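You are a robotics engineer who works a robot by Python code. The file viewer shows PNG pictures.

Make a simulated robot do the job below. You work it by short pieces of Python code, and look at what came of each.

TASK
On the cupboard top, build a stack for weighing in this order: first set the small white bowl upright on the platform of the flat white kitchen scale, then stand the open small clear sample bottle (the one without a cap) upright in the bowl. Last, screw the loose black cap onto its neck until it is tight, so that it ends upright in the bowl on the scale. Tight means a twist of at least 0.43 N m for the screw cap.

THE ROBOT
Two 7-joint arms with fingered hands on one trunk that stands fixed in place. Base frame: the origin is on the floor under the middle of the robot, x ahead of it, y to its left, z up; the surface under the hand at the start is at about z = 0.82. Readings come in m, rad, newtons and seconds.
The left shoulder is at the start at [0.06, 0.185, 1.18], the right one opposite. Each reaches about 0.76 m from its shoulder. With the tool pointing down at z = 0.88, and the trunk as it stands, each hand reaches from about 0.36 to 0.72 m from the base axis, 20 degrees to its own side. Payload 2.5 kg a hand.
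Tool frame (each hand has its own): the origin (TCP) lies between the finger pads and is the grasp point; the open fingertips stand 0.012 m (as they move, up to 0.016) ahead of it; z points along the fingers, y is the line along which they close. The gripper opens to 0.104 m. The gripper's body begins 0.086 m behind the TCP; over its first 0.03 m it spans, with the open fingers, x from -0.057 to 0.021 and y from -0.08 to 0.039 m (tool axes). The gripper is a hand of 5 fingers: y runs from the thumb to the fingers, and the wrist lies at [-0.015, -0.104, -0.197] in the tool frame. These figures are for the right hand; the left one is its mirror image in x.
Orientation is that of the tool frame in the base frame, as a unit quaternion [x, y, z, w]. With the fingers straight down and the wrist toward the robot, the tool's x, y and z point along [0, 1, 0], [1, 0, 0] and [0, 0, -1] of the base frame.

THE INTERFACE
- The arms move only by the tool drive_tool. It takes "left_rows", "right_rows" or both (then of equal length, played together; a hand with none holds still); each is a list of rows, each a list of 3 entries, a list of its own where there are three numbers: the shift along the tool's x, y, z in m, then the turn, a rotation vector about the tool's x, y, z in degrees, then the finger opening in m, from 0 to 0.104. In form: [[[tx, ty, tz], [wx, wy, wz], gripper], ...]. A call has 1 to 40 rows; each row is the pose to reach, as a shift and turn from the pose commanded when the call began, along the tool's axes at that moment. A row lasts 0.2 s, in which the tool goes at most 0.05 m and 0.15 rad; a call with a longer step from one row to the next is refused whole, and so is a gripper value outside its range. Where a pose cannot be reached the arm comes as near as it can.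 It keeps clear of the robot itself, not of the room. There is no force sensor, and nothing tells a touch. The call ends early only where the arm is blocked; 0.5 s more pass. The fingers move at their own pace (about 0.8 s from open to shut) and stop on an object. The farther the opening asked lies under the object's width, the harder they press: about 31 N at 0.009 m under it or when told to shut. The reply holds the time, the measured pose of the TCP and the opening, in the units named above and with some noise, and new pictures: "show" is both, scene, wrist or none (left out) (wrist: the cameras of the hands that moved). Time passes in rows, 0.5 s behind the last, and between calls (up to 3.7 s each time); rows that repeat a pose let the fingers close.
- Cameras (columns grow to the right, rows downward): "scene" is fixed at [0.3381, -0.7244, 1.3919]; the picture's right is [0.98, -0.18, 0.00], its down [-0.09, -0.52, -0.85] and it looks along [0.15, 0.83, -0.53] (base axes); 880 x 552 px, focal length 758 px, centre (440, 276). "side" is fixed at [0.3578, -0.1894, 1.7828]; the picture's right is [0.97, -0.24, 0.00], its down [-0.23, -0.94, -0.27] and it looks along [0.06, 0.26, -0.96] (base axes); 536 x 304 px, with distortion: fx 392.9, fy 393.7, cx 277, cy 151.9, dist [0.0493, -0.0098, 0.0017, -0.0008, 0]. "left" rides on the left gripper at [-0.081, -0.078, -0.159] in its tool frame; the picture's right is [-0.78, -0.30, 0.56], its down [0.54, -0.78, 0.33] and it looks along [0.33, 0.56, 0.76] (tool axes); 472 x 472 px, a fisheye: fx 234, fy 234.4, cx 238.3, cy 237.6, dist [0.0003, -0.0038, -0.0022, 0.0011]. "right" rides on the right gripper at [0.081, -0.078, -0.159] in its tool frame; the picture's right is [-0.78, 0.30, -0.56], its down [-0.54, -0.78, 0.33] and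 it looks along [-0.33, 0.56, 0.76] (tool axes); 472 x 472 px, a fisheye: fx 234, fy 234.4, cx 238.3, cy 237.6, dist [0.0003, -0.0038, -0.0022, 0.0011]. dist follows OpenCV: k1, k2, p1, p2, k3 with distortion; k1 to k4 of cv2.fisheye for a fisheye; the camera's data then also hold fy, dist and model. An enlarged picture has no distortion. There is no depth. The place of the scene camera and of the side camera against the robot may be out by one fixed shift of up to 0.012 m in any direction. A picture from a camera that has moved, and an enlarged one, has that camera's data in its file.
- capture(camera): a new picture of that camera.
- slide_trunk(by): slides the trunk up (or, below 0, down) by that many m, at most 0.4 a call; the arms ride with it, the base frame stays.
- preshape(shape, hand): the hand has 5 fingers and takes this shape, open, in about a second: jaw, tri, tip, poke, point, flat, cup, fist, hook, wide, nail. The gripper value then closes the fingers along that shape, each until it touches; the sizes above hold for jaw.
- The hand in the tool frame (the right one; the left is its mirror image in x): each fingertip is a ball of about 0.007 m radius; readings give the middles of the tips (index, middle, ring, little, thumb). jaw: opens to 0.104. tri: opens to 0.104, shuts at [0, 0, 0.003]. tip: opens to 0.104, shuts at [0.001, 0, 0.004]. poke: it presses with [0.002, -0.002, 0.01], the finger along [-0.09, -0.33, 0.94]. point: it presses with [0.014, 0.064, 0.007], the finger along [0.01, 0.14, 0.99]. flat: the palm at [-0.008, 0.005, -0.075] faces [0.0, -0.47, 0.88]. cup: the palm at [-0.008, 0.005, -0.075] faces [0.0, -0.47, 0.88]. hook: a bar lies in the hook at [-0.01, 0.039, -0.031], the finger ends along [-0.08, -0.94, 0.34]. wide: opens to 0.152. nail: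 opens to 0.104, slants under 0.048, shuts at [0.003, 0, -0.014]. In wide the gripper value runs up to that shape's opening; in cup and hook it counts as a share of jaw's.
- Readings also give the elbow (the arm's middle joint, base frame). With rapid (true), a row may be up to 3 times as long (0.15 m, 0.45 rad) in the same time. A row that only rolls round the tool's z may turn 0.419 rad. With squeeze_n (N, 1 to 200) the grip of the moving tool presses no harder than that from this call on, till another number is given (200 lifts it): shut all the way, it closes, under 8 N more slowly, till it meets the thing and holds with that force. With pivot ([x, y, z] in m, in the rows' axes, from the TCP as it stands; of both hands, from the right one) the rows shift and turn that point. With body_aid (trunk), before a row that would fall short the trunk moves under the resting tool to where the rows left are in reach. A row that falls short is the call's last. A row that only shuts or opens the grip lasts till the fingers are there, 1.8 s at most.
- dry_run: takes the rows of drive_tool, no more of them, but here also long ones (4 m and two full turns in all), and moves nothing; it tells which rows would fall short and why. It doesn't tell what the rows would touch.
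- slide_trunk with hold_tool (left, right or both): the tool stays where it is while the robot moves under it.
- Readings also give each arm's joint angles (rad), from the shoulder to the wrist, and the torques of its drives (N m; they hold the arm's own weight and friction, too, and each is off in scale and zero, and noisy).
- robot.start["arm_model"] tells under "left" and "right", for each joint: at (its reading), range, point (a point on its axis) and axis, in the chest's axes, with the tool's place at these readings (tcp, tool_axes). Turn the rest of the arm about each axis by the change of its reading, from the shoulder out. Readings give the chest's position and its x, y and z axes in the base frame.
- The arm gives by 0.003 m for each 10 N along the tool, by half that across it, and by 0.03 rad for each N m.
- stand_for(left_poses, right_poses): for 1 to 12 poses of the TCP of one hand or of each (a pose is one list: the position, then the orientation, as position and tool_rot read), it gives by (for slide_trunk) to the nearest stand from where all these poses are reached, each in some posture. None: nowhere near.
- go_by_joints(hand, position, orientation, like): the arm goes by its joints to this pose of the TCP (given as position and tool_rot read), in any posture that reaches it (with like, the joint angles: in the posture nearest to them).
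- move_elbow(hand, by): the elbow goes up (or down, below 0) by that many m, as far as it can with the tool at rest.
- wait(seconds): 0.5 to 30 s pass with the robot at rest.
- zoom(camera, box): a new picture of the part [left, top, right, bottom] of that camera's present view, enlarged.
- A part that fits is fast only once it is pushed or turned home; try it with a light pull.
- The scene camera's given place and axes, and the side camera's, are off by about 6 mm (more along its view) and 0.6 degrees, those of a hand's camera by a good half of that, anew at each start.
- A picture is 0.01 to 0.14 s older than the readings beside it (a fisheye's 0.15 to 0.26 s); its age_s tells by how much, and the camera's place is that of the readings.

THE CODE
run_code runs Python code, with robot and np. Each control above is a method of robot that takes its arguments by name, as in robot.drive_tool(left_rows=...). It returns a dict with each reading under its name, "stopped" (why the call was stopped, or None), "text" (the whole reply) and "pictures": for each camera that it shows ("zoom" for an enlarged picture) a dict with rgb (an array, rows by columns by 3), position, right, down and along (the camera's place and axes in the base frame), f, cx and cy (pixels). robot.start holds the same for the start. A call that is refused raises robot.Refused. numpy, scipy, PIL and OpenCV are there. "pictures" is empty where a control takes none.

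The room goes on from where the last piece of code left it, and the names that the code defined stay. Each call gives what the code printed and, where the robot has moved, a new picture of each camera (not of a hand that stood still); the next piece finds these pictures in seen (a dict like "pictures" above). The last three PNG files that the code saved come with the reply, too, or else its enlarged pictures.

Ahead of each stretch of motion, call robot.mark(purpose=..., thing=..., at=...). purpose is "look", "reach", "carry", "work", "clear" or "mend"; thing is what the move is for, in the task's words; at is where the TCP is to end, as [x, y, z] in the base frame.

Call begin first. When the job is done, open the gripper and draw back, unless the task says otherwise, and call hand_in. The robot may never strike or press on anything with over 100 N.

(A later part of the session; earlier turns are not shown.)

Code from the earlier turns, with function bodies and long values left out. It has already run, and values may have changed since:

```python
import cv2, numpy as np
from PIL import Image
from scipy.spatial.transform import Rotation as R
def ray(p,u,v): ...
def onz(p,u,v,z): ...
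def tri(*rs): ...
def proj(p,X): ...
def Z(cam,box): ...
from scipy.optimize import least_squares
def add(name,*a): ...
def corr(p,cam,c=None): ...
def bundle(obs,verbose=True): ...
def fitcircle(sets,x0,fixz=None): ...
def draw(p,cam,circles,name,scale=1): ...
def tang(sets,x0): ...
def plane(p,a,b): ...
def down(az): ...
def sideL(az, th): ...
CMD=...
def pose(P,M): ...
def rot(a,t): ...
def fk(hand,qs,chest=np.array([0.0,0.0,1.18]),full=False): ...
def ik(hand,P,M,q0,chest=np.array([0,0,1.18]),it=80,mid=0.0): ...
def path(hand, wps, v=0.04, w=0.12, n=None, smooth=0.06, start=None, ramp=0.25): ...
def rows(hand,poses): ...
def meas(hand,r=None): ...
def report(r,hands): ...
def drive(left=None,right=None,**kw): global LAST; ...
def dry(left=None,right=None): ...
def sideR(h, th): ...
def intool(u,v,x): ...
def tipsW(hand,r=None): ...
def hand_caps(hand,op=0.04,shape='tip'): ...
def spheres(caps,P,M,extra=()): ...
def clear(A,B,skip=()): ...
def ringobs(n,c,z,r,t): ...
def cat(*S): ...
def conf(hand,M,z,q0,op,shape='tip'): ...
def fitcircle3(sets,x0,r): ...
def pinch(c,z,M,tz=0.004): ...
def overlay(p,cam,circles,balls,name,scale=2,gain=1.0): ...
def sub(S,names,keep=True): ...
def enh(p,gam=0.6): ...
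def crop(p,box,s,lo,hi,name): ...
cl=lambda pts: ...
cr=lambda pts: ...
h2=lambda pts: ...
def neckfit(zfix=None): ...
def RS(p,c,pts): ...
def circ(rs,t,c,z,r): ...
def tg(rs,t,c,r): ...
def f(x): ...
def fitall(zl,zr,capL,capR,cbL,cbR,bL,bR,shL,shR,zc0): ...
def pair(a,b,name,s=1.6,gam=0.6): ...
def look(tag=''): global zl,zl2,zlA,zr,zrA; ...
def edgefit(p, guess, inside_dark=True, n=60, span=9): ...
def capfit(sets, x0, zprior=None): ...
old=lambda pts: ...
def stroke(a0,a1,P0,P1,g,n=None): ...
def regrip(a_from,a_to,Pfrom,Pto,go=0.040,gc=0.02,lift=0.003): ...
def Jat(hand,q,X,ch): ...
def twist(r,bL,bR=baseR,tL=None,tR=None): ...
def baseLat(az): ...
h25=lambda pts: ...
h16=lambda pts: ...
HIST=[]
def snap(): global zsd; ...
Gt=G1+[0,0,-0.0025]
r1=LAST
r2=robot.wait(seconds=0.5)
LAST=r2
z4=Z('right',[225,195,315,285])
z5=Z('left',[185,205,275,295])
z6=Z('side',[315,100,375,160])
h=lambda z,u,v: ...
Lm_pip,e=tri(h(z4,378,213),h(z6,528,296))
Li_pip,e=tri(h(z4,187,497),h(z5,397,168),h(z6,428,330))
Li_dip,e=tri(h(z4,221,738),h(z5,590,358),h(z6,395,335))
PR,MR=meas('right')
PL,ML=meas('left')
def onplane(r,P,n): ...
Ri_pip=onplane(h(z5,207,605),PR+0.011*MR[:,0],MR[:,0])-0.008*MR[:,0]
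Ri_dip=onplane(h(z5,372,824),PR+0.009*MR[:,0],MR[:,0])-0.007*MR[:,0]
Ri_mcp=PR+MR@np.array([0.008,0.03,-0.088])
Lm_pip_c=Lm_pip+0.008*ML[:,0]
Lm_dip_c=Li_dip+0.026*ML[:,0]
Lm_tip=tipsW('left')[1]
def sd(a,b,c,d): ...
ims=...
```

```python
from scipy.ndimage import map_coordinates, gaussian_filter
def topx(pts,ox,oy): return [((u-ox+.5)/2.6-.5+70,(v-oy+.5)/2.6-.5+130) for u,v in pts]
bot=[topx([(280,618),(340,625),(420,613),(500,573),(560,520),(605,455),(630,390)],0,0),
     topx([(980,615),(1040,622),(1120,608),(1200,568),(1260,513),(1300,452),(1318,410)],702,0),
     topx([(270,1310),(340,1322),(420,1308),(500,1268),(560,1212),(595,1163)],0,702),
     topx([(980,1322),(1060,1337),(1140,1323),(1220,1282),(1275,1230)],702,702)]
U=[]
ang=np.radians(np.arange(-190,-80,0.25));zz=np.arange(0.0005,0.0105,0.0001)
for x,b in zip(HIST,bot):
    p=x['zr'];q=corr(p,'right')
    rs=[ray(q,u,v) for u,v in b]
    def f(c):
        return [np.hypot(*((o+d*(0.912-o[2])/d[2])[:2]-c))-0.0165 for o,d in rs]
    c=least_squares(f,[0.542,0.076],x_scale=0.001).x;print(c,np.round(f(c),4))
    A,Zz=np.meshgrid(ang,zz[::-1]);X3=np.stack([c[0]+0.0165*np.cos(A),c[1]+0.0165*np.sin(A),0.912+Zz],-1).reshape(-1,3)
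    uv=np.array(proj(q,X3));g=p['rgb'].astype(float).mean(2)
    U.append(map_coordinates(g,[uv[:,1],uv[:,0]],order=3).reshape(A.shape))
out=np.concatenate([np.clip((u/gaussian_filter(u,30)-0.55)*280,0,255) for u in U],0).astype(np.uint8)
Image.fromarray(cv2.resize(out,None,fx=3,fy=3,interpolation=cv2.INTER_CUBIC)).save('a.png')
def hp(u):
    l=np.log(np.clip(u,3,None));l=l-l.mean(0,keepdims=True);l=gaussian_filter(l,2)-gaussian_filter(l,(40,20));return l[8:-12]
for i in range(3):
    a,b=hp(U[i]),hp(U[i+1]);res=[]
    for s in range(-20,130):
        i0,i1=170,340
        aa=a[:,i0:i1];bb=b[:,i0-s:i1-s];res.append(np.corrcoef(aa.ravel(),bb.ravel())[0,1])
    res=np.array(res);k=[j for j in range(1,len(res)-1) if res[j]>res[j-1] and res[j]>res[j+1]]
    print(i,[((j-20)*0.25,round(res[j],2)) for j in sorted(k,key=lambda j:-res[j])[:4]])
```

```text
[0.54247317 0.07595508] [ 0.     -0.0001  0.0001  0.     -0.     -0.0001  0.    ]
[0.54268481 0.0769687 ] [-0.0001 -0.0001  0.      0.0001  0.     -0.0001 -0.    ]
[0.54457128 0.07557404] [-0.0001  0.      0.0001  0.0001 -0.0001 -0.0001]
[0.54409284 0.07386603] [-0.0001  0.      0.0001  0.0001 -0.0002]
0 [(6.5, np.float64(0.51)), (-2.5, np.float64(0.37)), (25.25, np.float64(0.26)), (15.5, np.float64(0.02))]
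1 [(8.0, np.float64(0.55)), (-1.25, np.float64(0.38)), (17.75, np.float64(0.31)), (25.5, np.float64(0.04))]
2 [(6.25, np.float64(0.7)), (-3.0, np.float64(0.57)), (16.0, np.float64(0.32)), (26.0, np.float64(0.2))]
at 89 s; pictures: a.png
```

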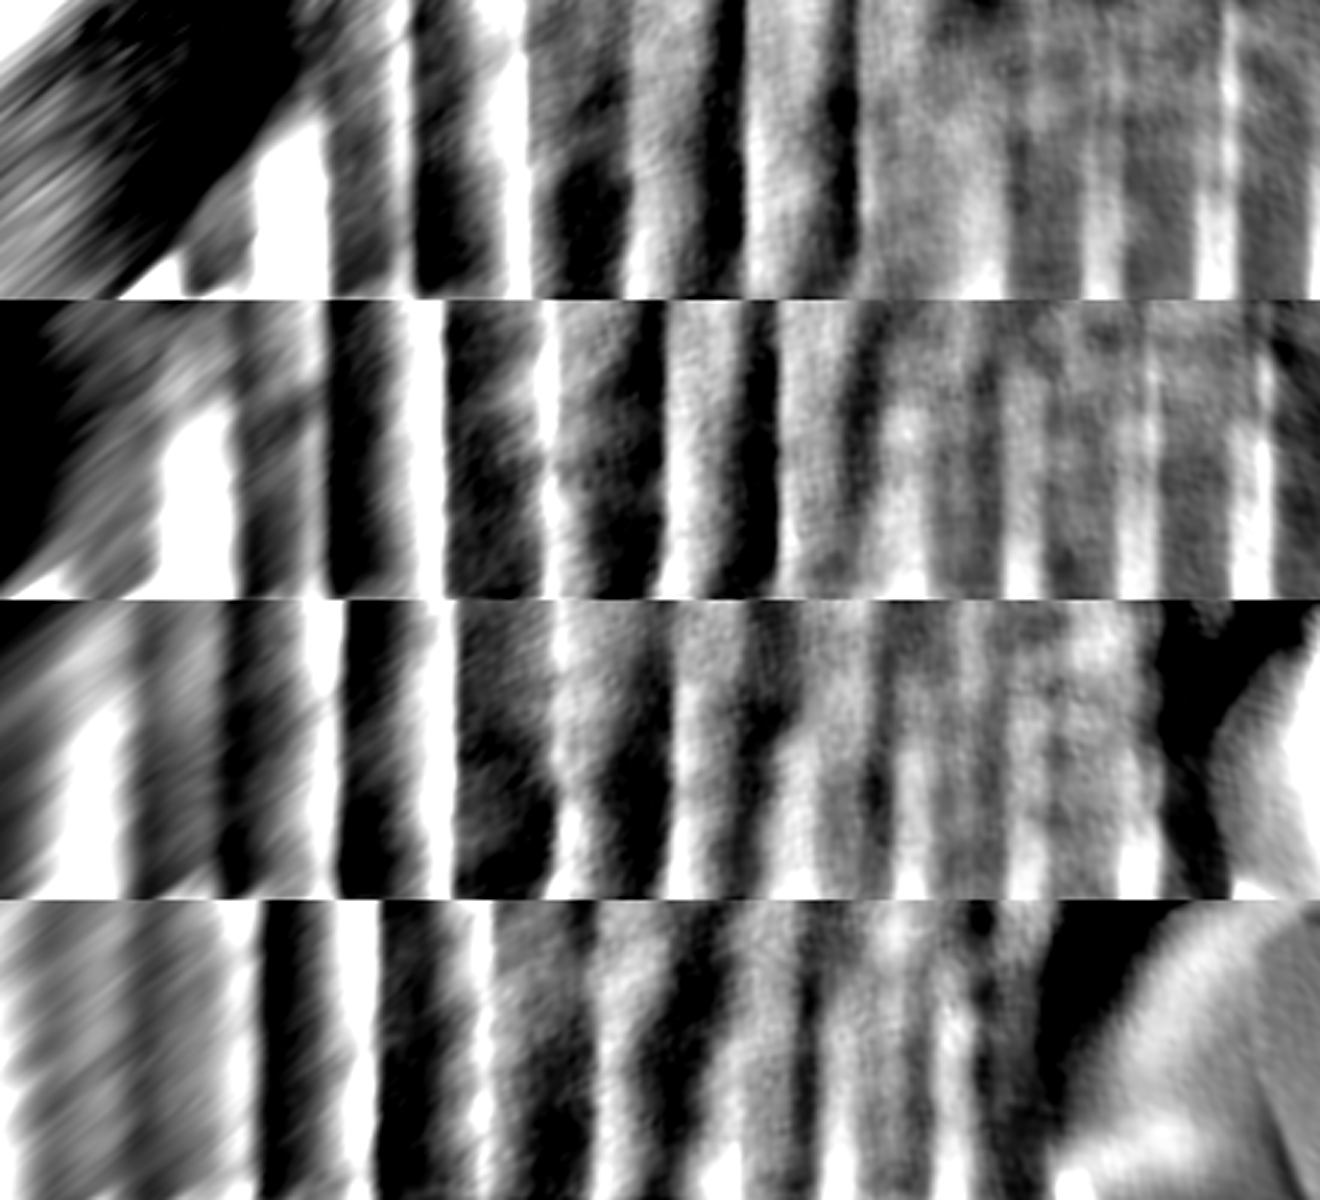

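```python
print(r1['left_fingertips'],r1['right_fingertips'],r1['left_gripper_width'],r1['right_gripper_width']);print(r2['left_fingertips'],r2['right_fingertips'])
V=[]
ang2=np.radians(np.arange(-150,-50,0.25));z2_=np.arange(0.850,0.885,0.00025)
for x in HIST:
    p=x['zsd'];q=corr(p,'side')
    A,Zz=np.meshgrid(ang2,z2_[::-1]);X3=np.stack([0.5425+0.021*np.cos(A),0.0758+0.021*np.sin(A),Zz],-1).reshape(-1,3)
    uv=np.array(proj(q,X3));g=p['rgb'].astype(float).mean(2)
    V.append(map_coordinates(g,[uv[:,1],uv[:,0]],order=3).reshape(A.shape))
out=np.concatenate([np.clip((u/gaussian_filter(u,30)-0.55)*280,0,255) for u in V],0).astype(np.uint8)
Image.fromarray(cv2.resize(out,None,fx=2.5,fy=2.2,interpolation=cv2.INTER_CUBIC)).save('a.png')
```

```text
[[-0.0086, 0.0193, 0.0042], [0.01, 0.0184, 0.0042], [0.025, -0.0041, -0.0663], [0.0373, -0.0046, -0.0709], [-0.0024, -0.0205, 0.0024]] [[0.001, 0.024, 0.003], [-0.0079, -0.003, -0.0585], [-0.0254, -0.0054, -0.0652], [-0.0368, -0.0049, -0.071], [0.0028, -0.027, 0.0029]] 0.0229 0.0331
[[-0.0104, 0.0192, 0.0035], [0.0085, 0.0182, 0.0048], [0.025, -0.0041, -0.0663], [0.0373, -0.0046, -0.0709], [-0.0005, -0.0199, 0.0023]] [[0.001, 0.024, 0.003], [-0.0079, -0.003, -0.0585], [-0.0254, -0.0054, -0.0652], [-0.0368, -0.0049, -0.071], [0.0028, -0.027, 0.0029]]
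at 89 s; pictures: a.png
```

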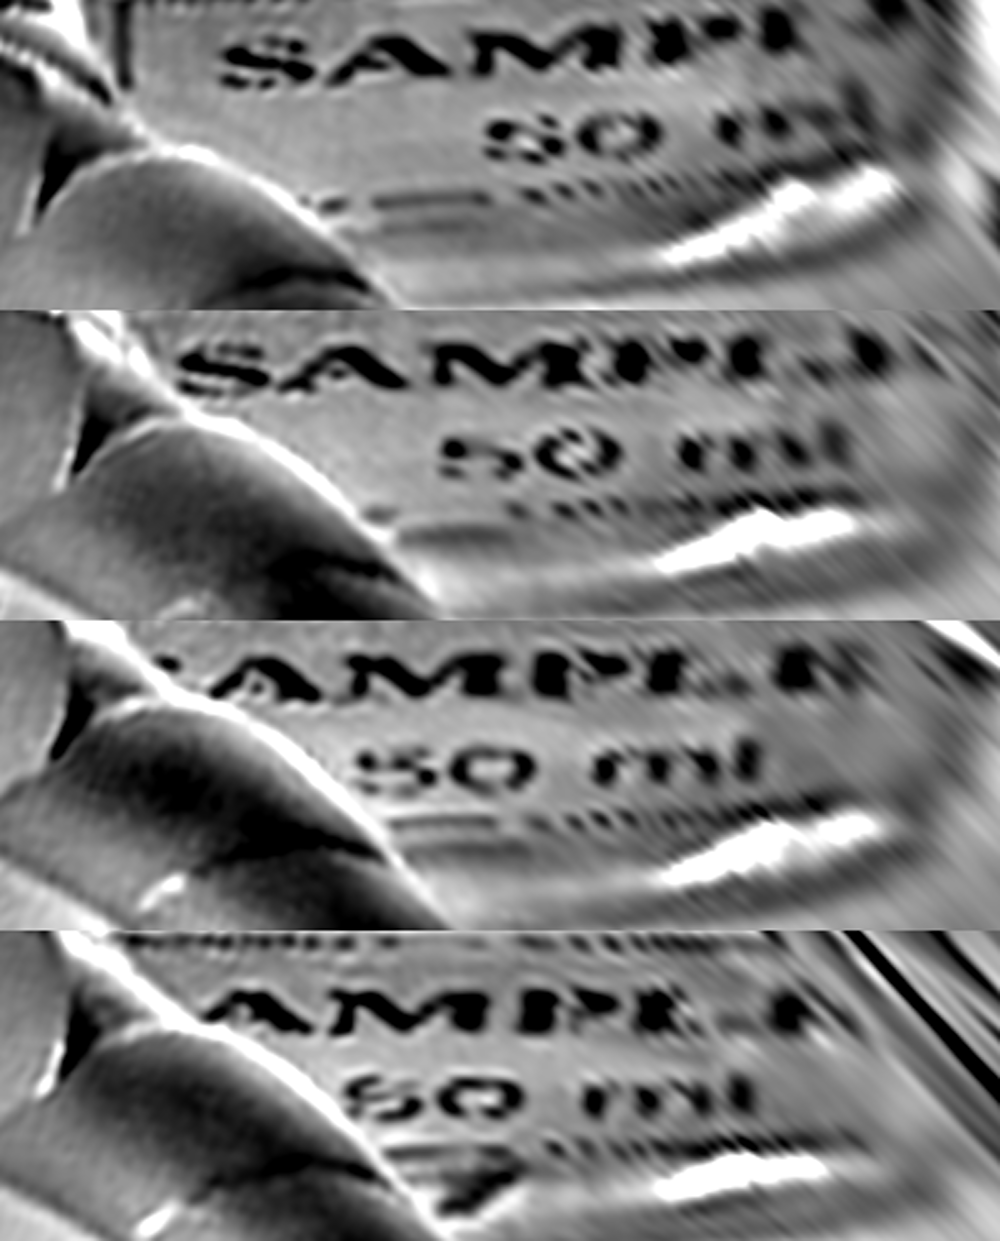

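```python
pl=[(Gt,down(a),0.016) for a in (-63.5,-67,-70)]
drive(left=pl); twist(LAST,baseLat(-70)); print(LAST['right_joint torques'])
look(); snap()
```

```text
t 89.7 stopped None
left pos [0.5436 0.0734 0.9218] err mm [ 2.  -1.8  2.1] rot err deg [-0.5  -0.44  0.39] grip 0.0122
  q [1.309, 0.485, -0.965, 1.197, 1.538, -1.377, -0.618] tau [11.33, -0.45, 2.86, 1.97, 0.63, -1.2, 0.03] elbow [0.3005, 0.2979, 1.039]
  chest [0.0001, -0.0004, 1.0916]
L [-5.16  2.33 -3.51 -0.12  0.05 -0.29] sd [1.26 0.94 1.29 0.21 0.24 0.13]
R [11.21 -4.21 -4.28  0.22  0.03  0.67] sd [2.35 1.54 1.1  0.22 0.18 0.49]
both [-6.51  3.91 -0.89 -0.14  0.03 -0.31] sd [0.69 0.8  1.02 0.18 0.08 0.08]
[13.68, 4.11, 7.56, -3.29, -0.53, -1.89, -0.17]
L tips [-0.0092, 0.0151, 0.004] [0.0089, 0.0067, 0.0004] [0.0104, -0.0018, -0.0034] R tips [0.0023, 0.0197, 0.0035] [-0.0039, -0.0292, 0.0037] 0.033
at 90 s; pictures: scene, right, left, side, a.png, b.png, c.png
```

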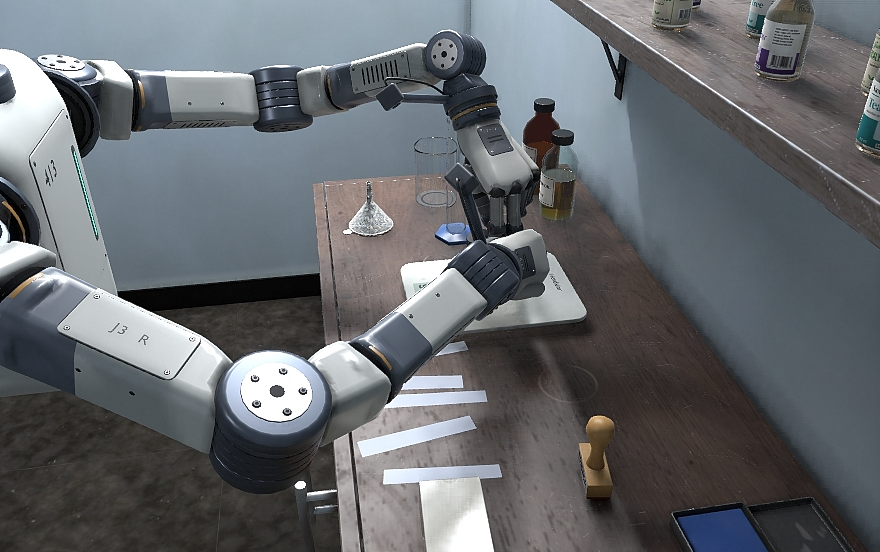

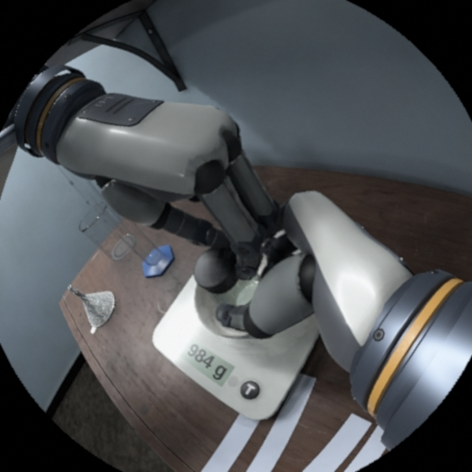

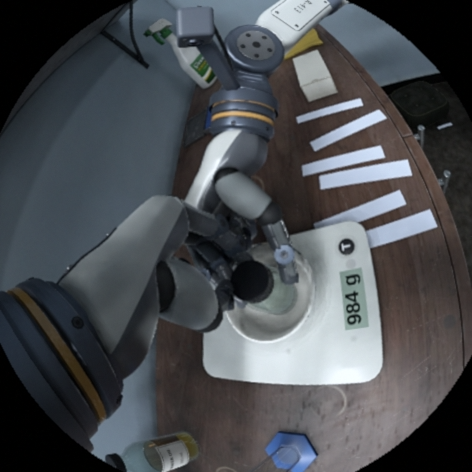

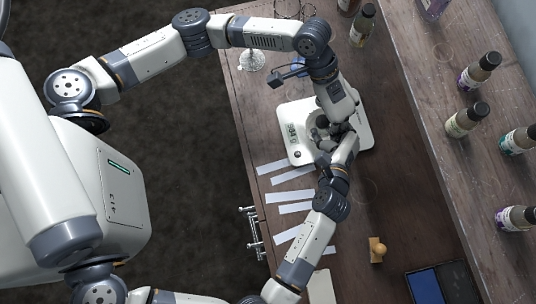

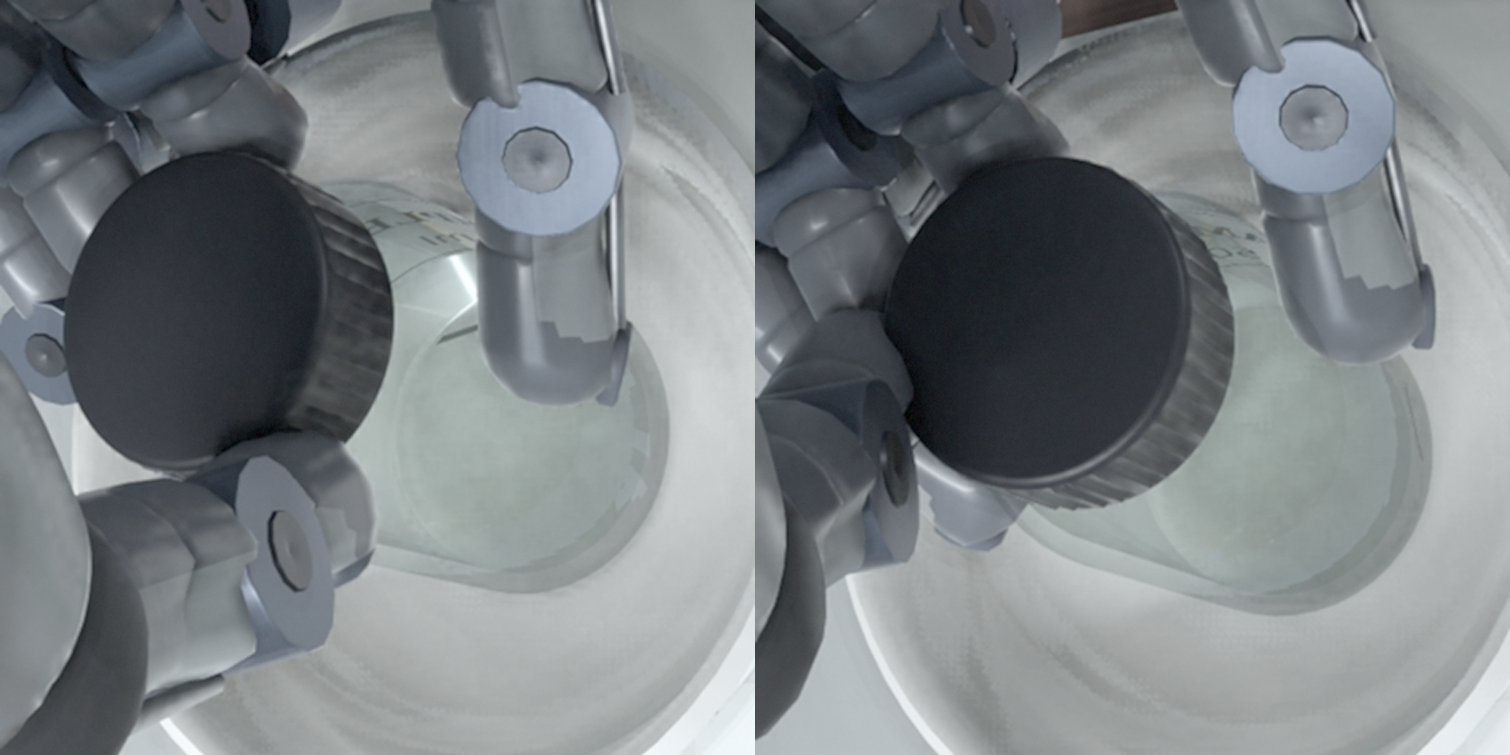

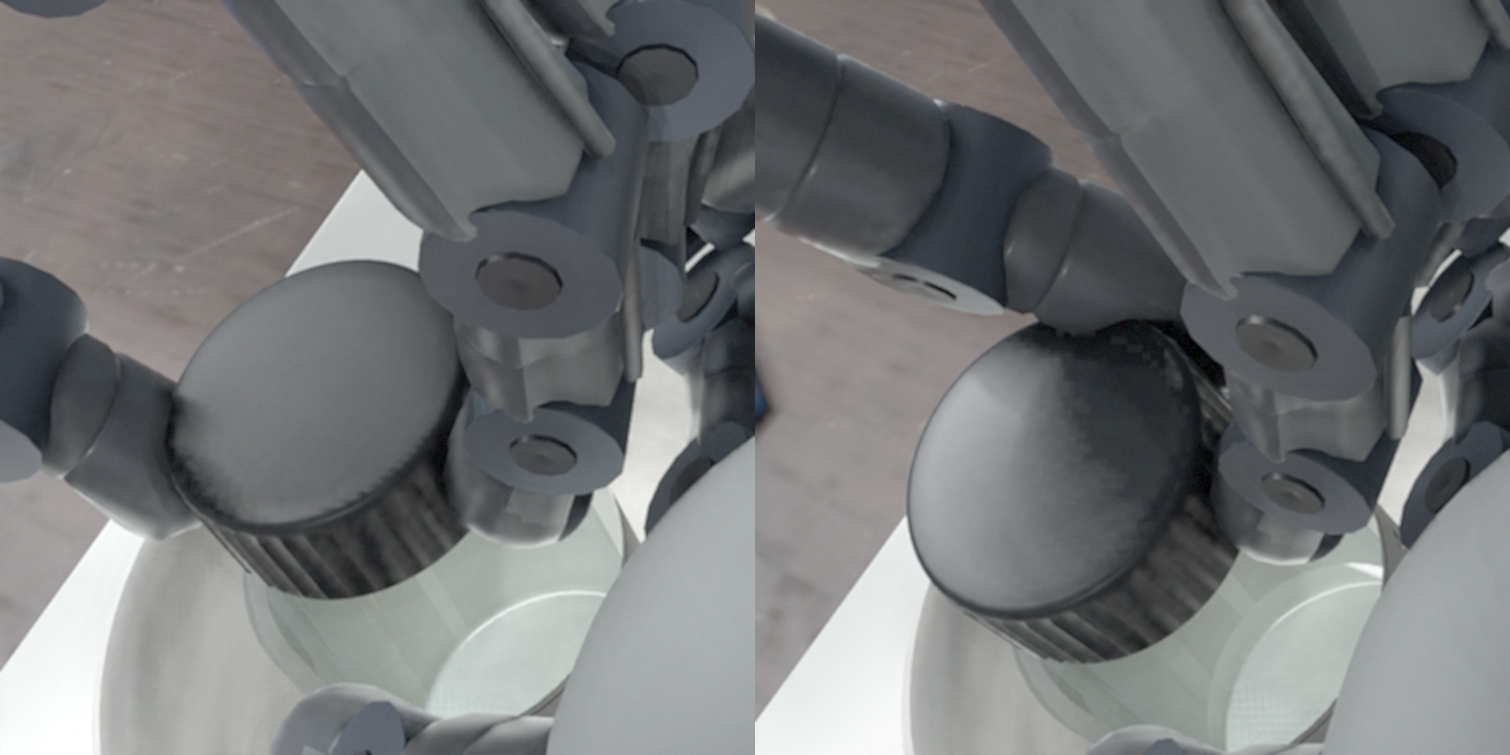

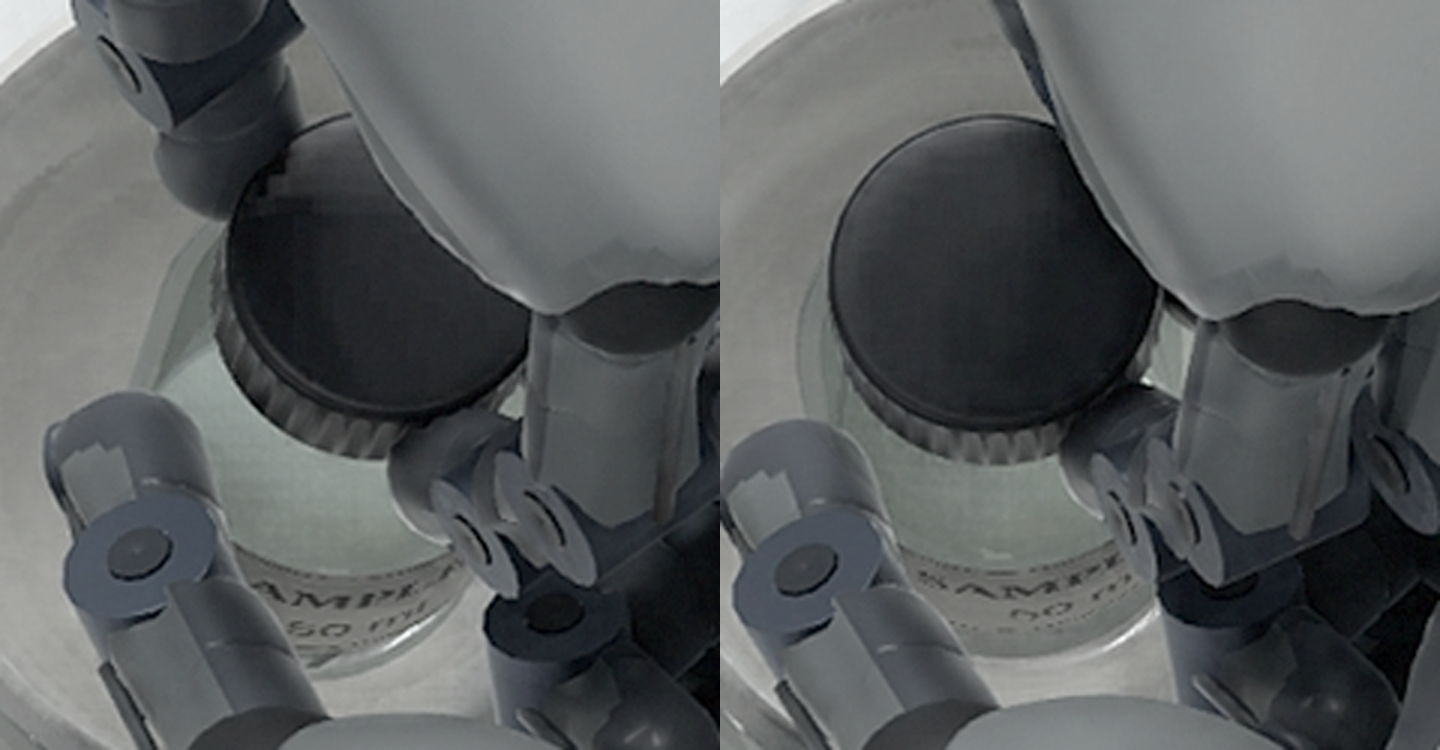

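```python
print(LAST['right_position'],CMD['right'][0])
E=Gt+np.array([0.004,0,0.034])
robot.mark(purpose='mend',thing='sample bottle',at=[float(x) for x in E])
pl=[(Gt+np.array(d),down(-70),g) for d,g in (((0.002,0,0.001),0.016),((0.004,0,0.003),0.016),((0.005,0,0.006),0.016),((0.005,0,0.010),0.016),((0.005,0,0.015),0.016),((0.005,0,0.023),0.028),((0.004,0,0.034),0.046))]
drive(left=pl,squeeze_n=4); print(LAST['right_position'],LAST['right_joint torques'])
look(); snap()
```

```text
[0.539, 0.0748, 0.8964] [0.54446826 0.07135963 0.89307856]
t 91.7 stopped None
left pos [0.545  0.0766 0.9533] err mm [-0.6  1.4 -0.4] rot err deg [-0.23 -0.04  0.15] grip 0.0448
  q [1.393, 0.468, -0.974, 1.145, 1.576, -1.431, -0.616] tau [14.95, -1.03, 4.19, 1.79, 0.29, 0.55, 0.07] elbow [0.3062, 0.2947, 1.0578]
  chest [-0.0004, -0.0004, 1.0916]
[0.5423, 0.0729, 0.8953] [14.85, -0.45, 7.13, 2.04, 0.23, -0.96, -0.06]
L tips [-0.009, 0.0302, 0.0038] [0.0092, 0.0299, 0.0035] [-0.0004, -0.0315, 0.0034] R tips [0.0, 0.0243, 0.0036] [0.0027, -0.0247, 0.003] 0.0316
at 92 s; pictures: scene, right, left, side, a.png, b.png, c.png
```

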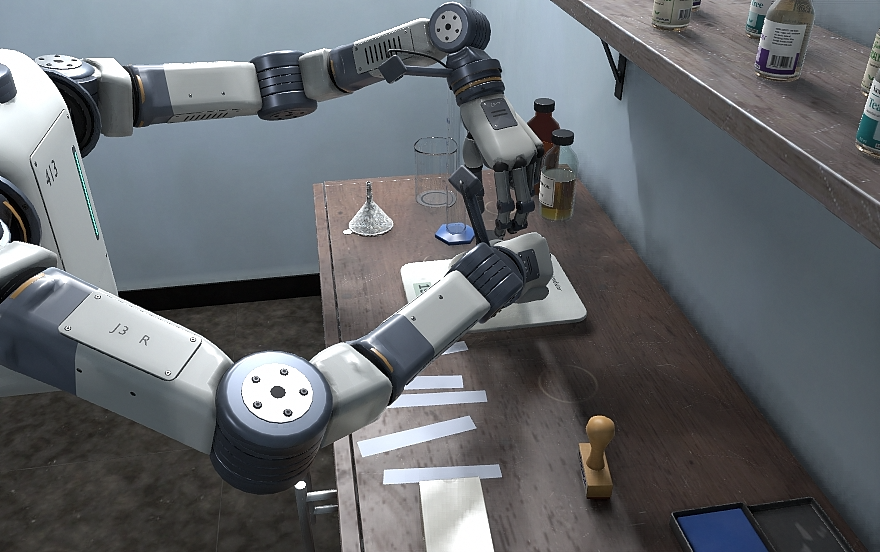

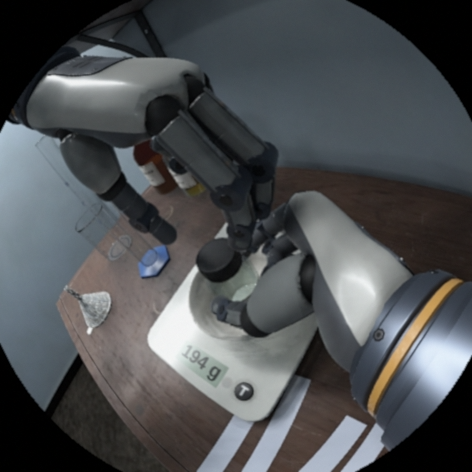

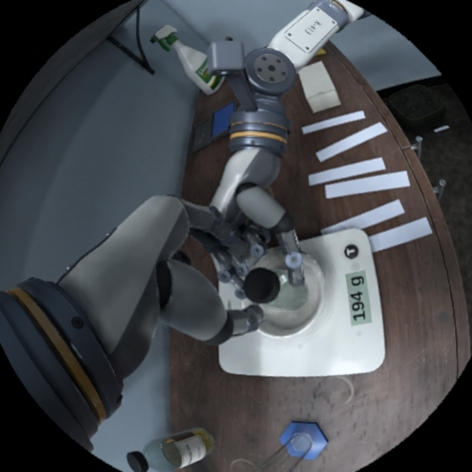

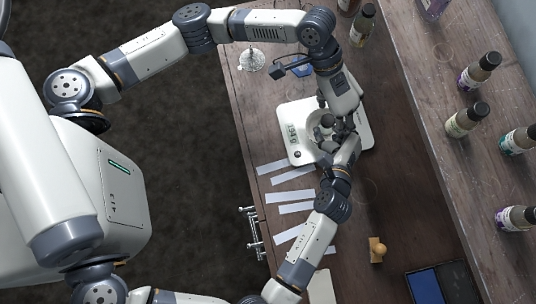

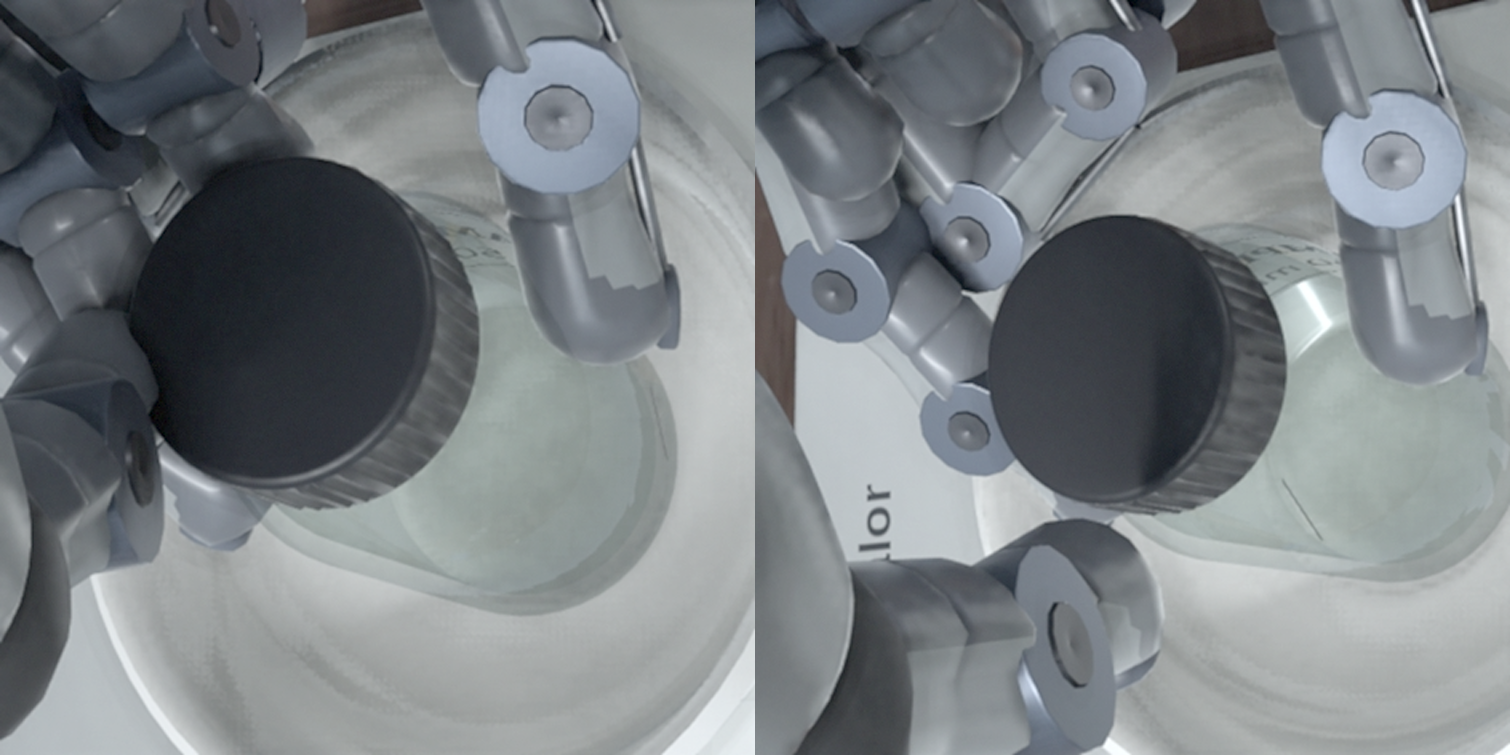

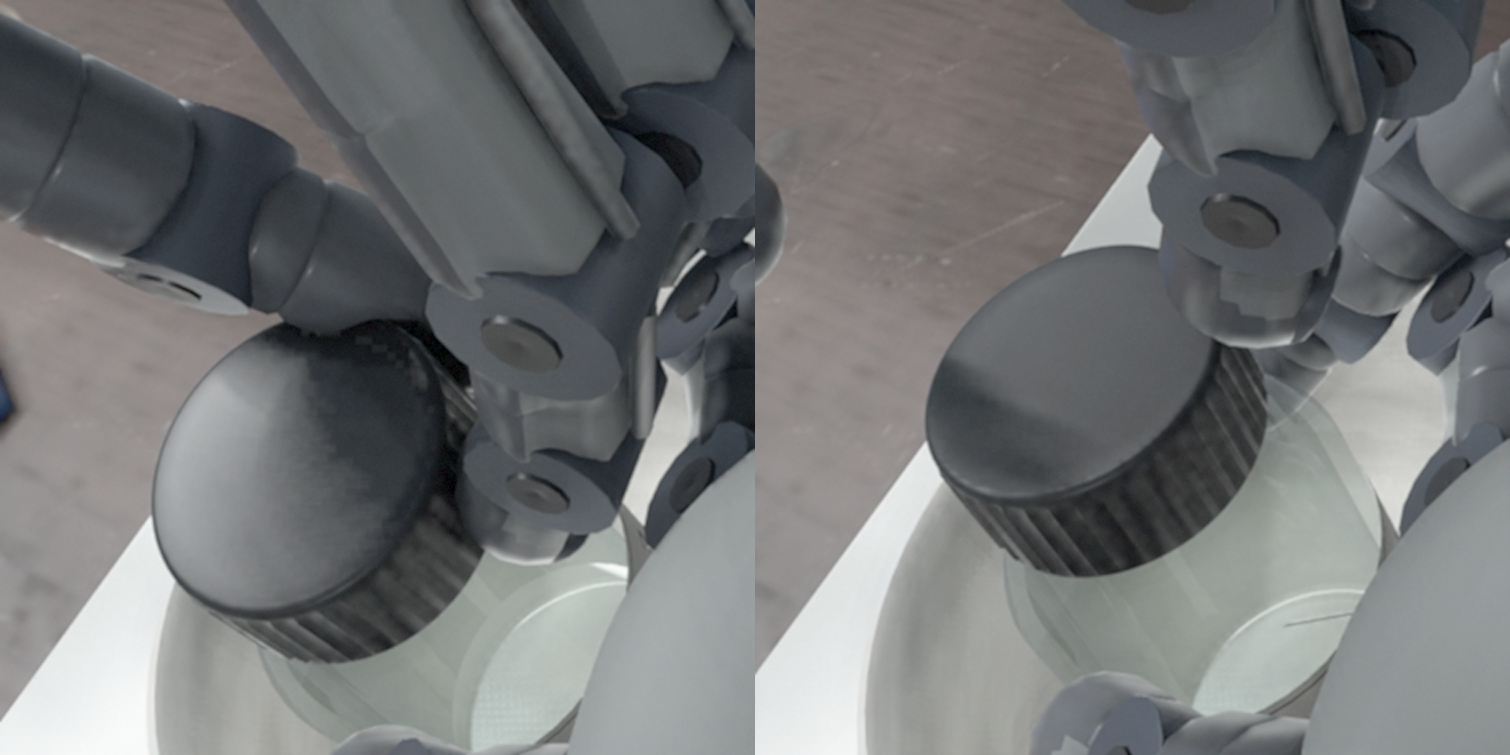

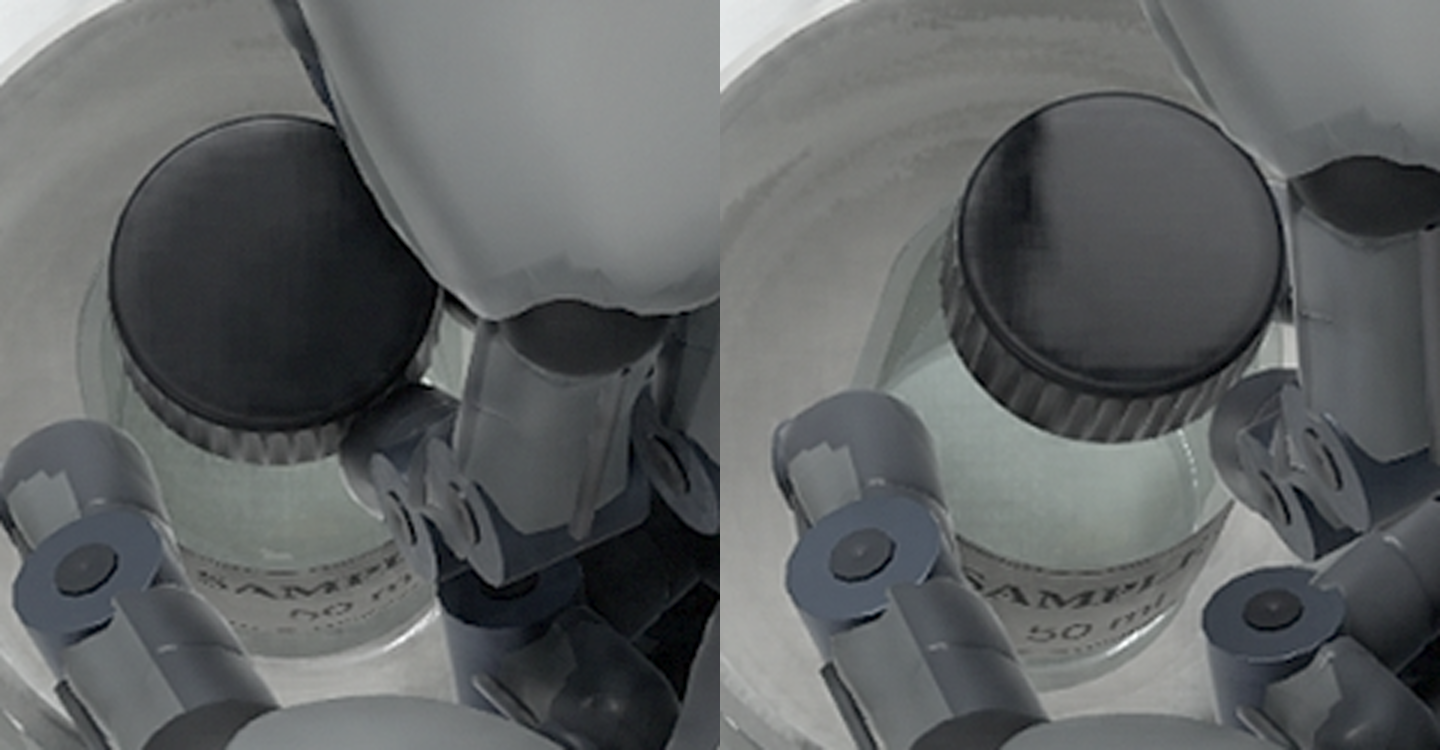

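```python
ims=[cv2.resize(enh(x['zsd'],0.7)['rgb'][40:290,120:360],None,fx=3,fy=3,interpolation=cv2.INTER_CUBIC) for x in (HIST[0],HIST[-1])]
Image.fromarray(np.concatenate(ims,1)).save('b.png')
ims=[cv2.resize(enh(x['zr'],0.55)['rgb'][130:400,70:340],None,fx=2.6,fy=2.6,interpolation=cv2.INTER_CUBIC) for x in (HIST[0],HIST[-1])]
Image.fromarray(np.concatenate(ims,1)).save('a.png')
for x in HIST:
    P,M=meas('right',x['r']);print(x['t'],((P-CMD['right'][0])*1000).round(1),np.degrees(R.from_matrix(M@CMD['right'][1].T).as_rotvec()).round(2))
P,M=meas('right',r1);print(((P-CMD['right'][0])*1000).round(1),np.degrees(R.from_matrix(M@CMD['right'][1].T).as_rotvec()).round(2))
```

```text
83.8 [-1.2  1.1  0.4] [-0.07 -0.01 -0.01]
86.0 [-1.1 -0.4 -0.1] [-0.14 -0.   -0.39]
87.1 [-0.7  0.   0. ] [ 0.05 -0.08 -0.54]
88.7 [-0.9 -0.2  0.3] [-0.08  0.09 -0.71]
89.7 [-5.5  3.4  3.3] [ 0.31 -0.05  0.49]
91.7 [-2.2  1.5  2.2] [ 0.01 -0.    0.16]
[-0.9 -0.2  0.3] [-0.09 -0.1  -0.53]
at 92 s; pictures: b.png, a.png
```

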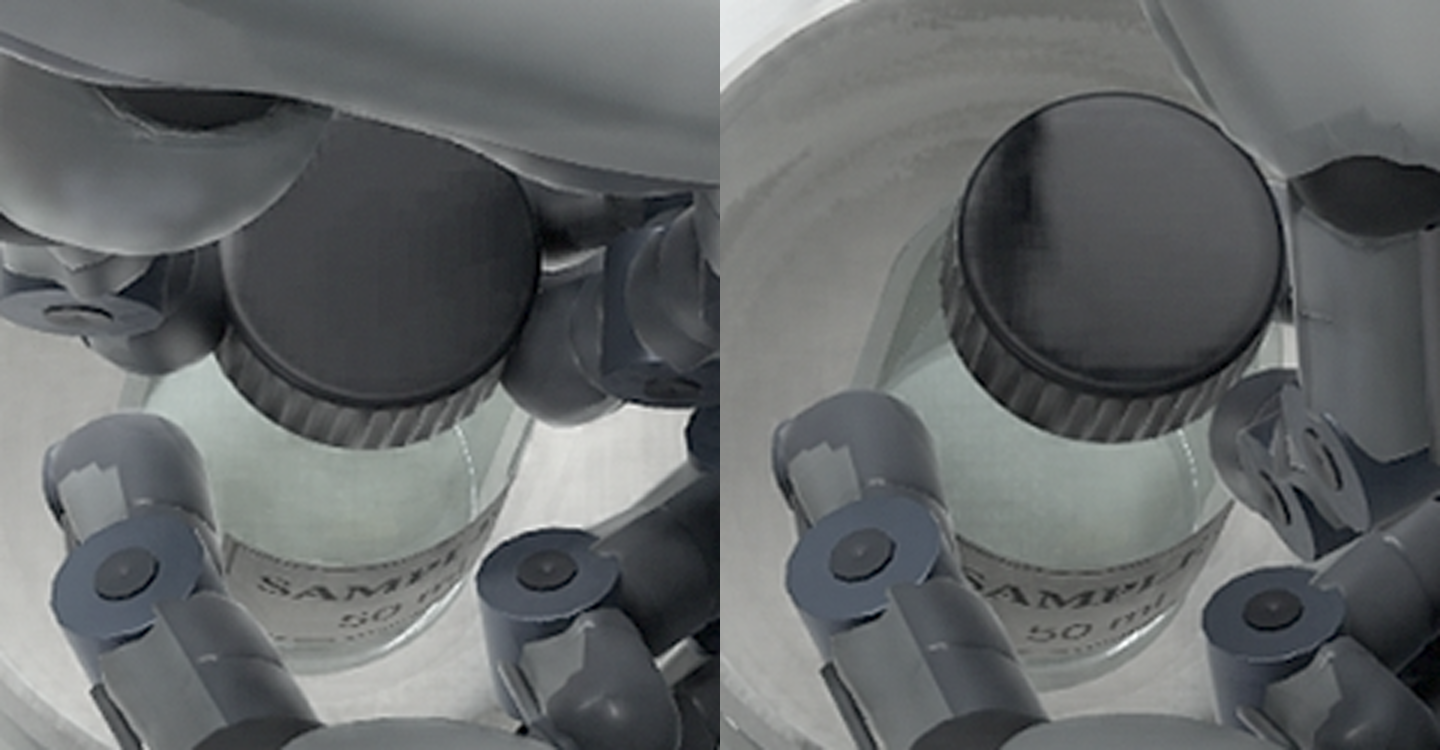

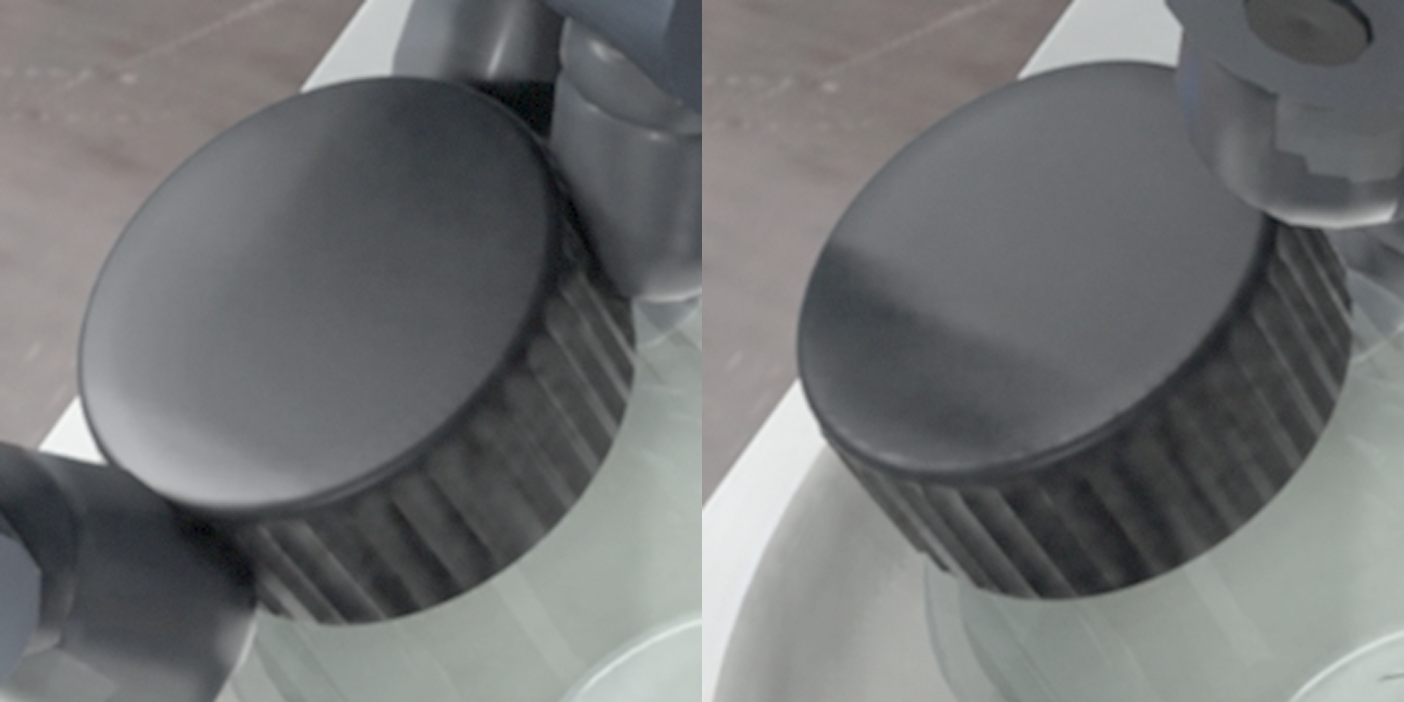

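```python
from scipy.optimize import minimize
def s3(u,v): return ((u+.5)/3-.5+120,(v+.5)/3-.5+40)
tops={0:(381.5,257),1:(389,247),2:(394,246),3:(386,264),5:(402,241.5)}
def topc(i):
    o,d=ray(corr(HIST[i]['zsd'],'side'),*s3(*tops[i]));return o+d*(0.9248-o[2])/d[2]
def frame(T,B):
    a=(T-B)/np.linalg.norm(T-B);ax=np.cross([0,0,1],a);return R.from_rotvec(ax).as_matrix()
def samp(p,cam,T,Rm,r,A,Zz):
    X3=T+np.stack([r*np.cos(A),r*np.sin(A),Zz],-1).reshape(-1,3)@Rm.T
    uv=np.array(proj(corr(p,cam),X3));return map_coordinates(gaussian_filter(p['rgb'].astype(float).mean(2),0.7),[uv[:,1],uv[:,0]],order=1).reshape(A.shape)
T0=topc(0);print(T0)
A,Zz=np.meshgrid(np.radians(np.arange(-116,-72,0.4)),np.arange(-0.030,-0.066,-0.0005))
ref=samp(HIST[0]['zsd'],'side',T0,np.eye(3),0.021,A,Zz)
nz=lambda u:(lambda l:(l-l.mean())/l.std())(np.clip(u/gaussian_filter(u,10),0.5,1.15))
outs=[ref];POSE={0:(T0,np.eye(3),0.)}
for i,r0 in((1,-4),(2,-11),(3,-13),(5,-4)):
    T=topc(i);best=None
    def g(x): return samp(HIST[i]['zsd'],'side',T,frame(T,np.array([T0[0]+x[0]/1000,T0[1]+x[1]/1000,0.8455])),0.021,A+np.radians(x[2]),Zz)
    for dx in(-2,0,2):
        for dy in(-2,0):
            x0=np.array([dx,dy,r0-dx*2]);s=minimize(lambda x:-(nz(g(x))*nz(ref)).mean(),x0,method='Nelder-Mead',options=dict(initial_simplex=x0+np.r_[np.zeros((1,3)),np.diag([.7,.7,2])],xatol=0.03,fatol=1e-3))
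            if best is None or s.fun<best.fun:best=s
    x=best.x;Rm=frame(T,np.array([T0[0]+x[0]/1000,T0[1]+x[1]/1000,0.8455]));POSE[i]=(T,Rm,x[2])
    print(i,T.round(4),x.round(2),round(best.fun,2),'lean',np.degrees(Rm[:2,2]).round(1));outs.append(g(x))
Image.fromarray(cv2.resize(np.concatenate([np.clip(nz(u)*50+150,0,255) for u in outs],0).astype(np.uint8),None,fx=6,fy=3,interpolation=cv2.INTER_CUBIC)).save('a.png')
A2,Z2=np.meshgrid(np.radians(np.arange(-175,-55,0.25)),np.arange(0.002,-0.016,-0.0002))
outs=[samp(HIST[i]['zsd'],'side',POSE[i][0],POSE[i][1],0.0165,A2+np.radians(POSE[i][2]),Z2) for i in POSE]
Image.fromarray(cv2.resize(np.concatenate([np.clip(u*3.2,0,255) for u in outs],0).astype(np.uint8),None,fx=3,fy=2,interpolation=cv2.INTER_CUBIC)).save('b.png')
```

```text
[0.54168196 0.07570671 0.9248    ]
1 [0.5427 0.0765 0.9248] [-0.28 -1.19 -5.46] -0.8 lean [0.9 1.5]
2 [0.5432 0.0765 0.9248] [-0.62 -1.22 -2.05] -0.62 lean [1.6 1.5]
3 [0.5419 0.0749 0.9248] [  0.5   -1.38 -16.73] -0.73 lean [-0.2  0.4]
5 [0.5441 0.0768 0.9248] [-1.95 -2.97  2.85] -0.61 lean [3.2 2.9]
at 92 s; pictures: a.png, b.png
```

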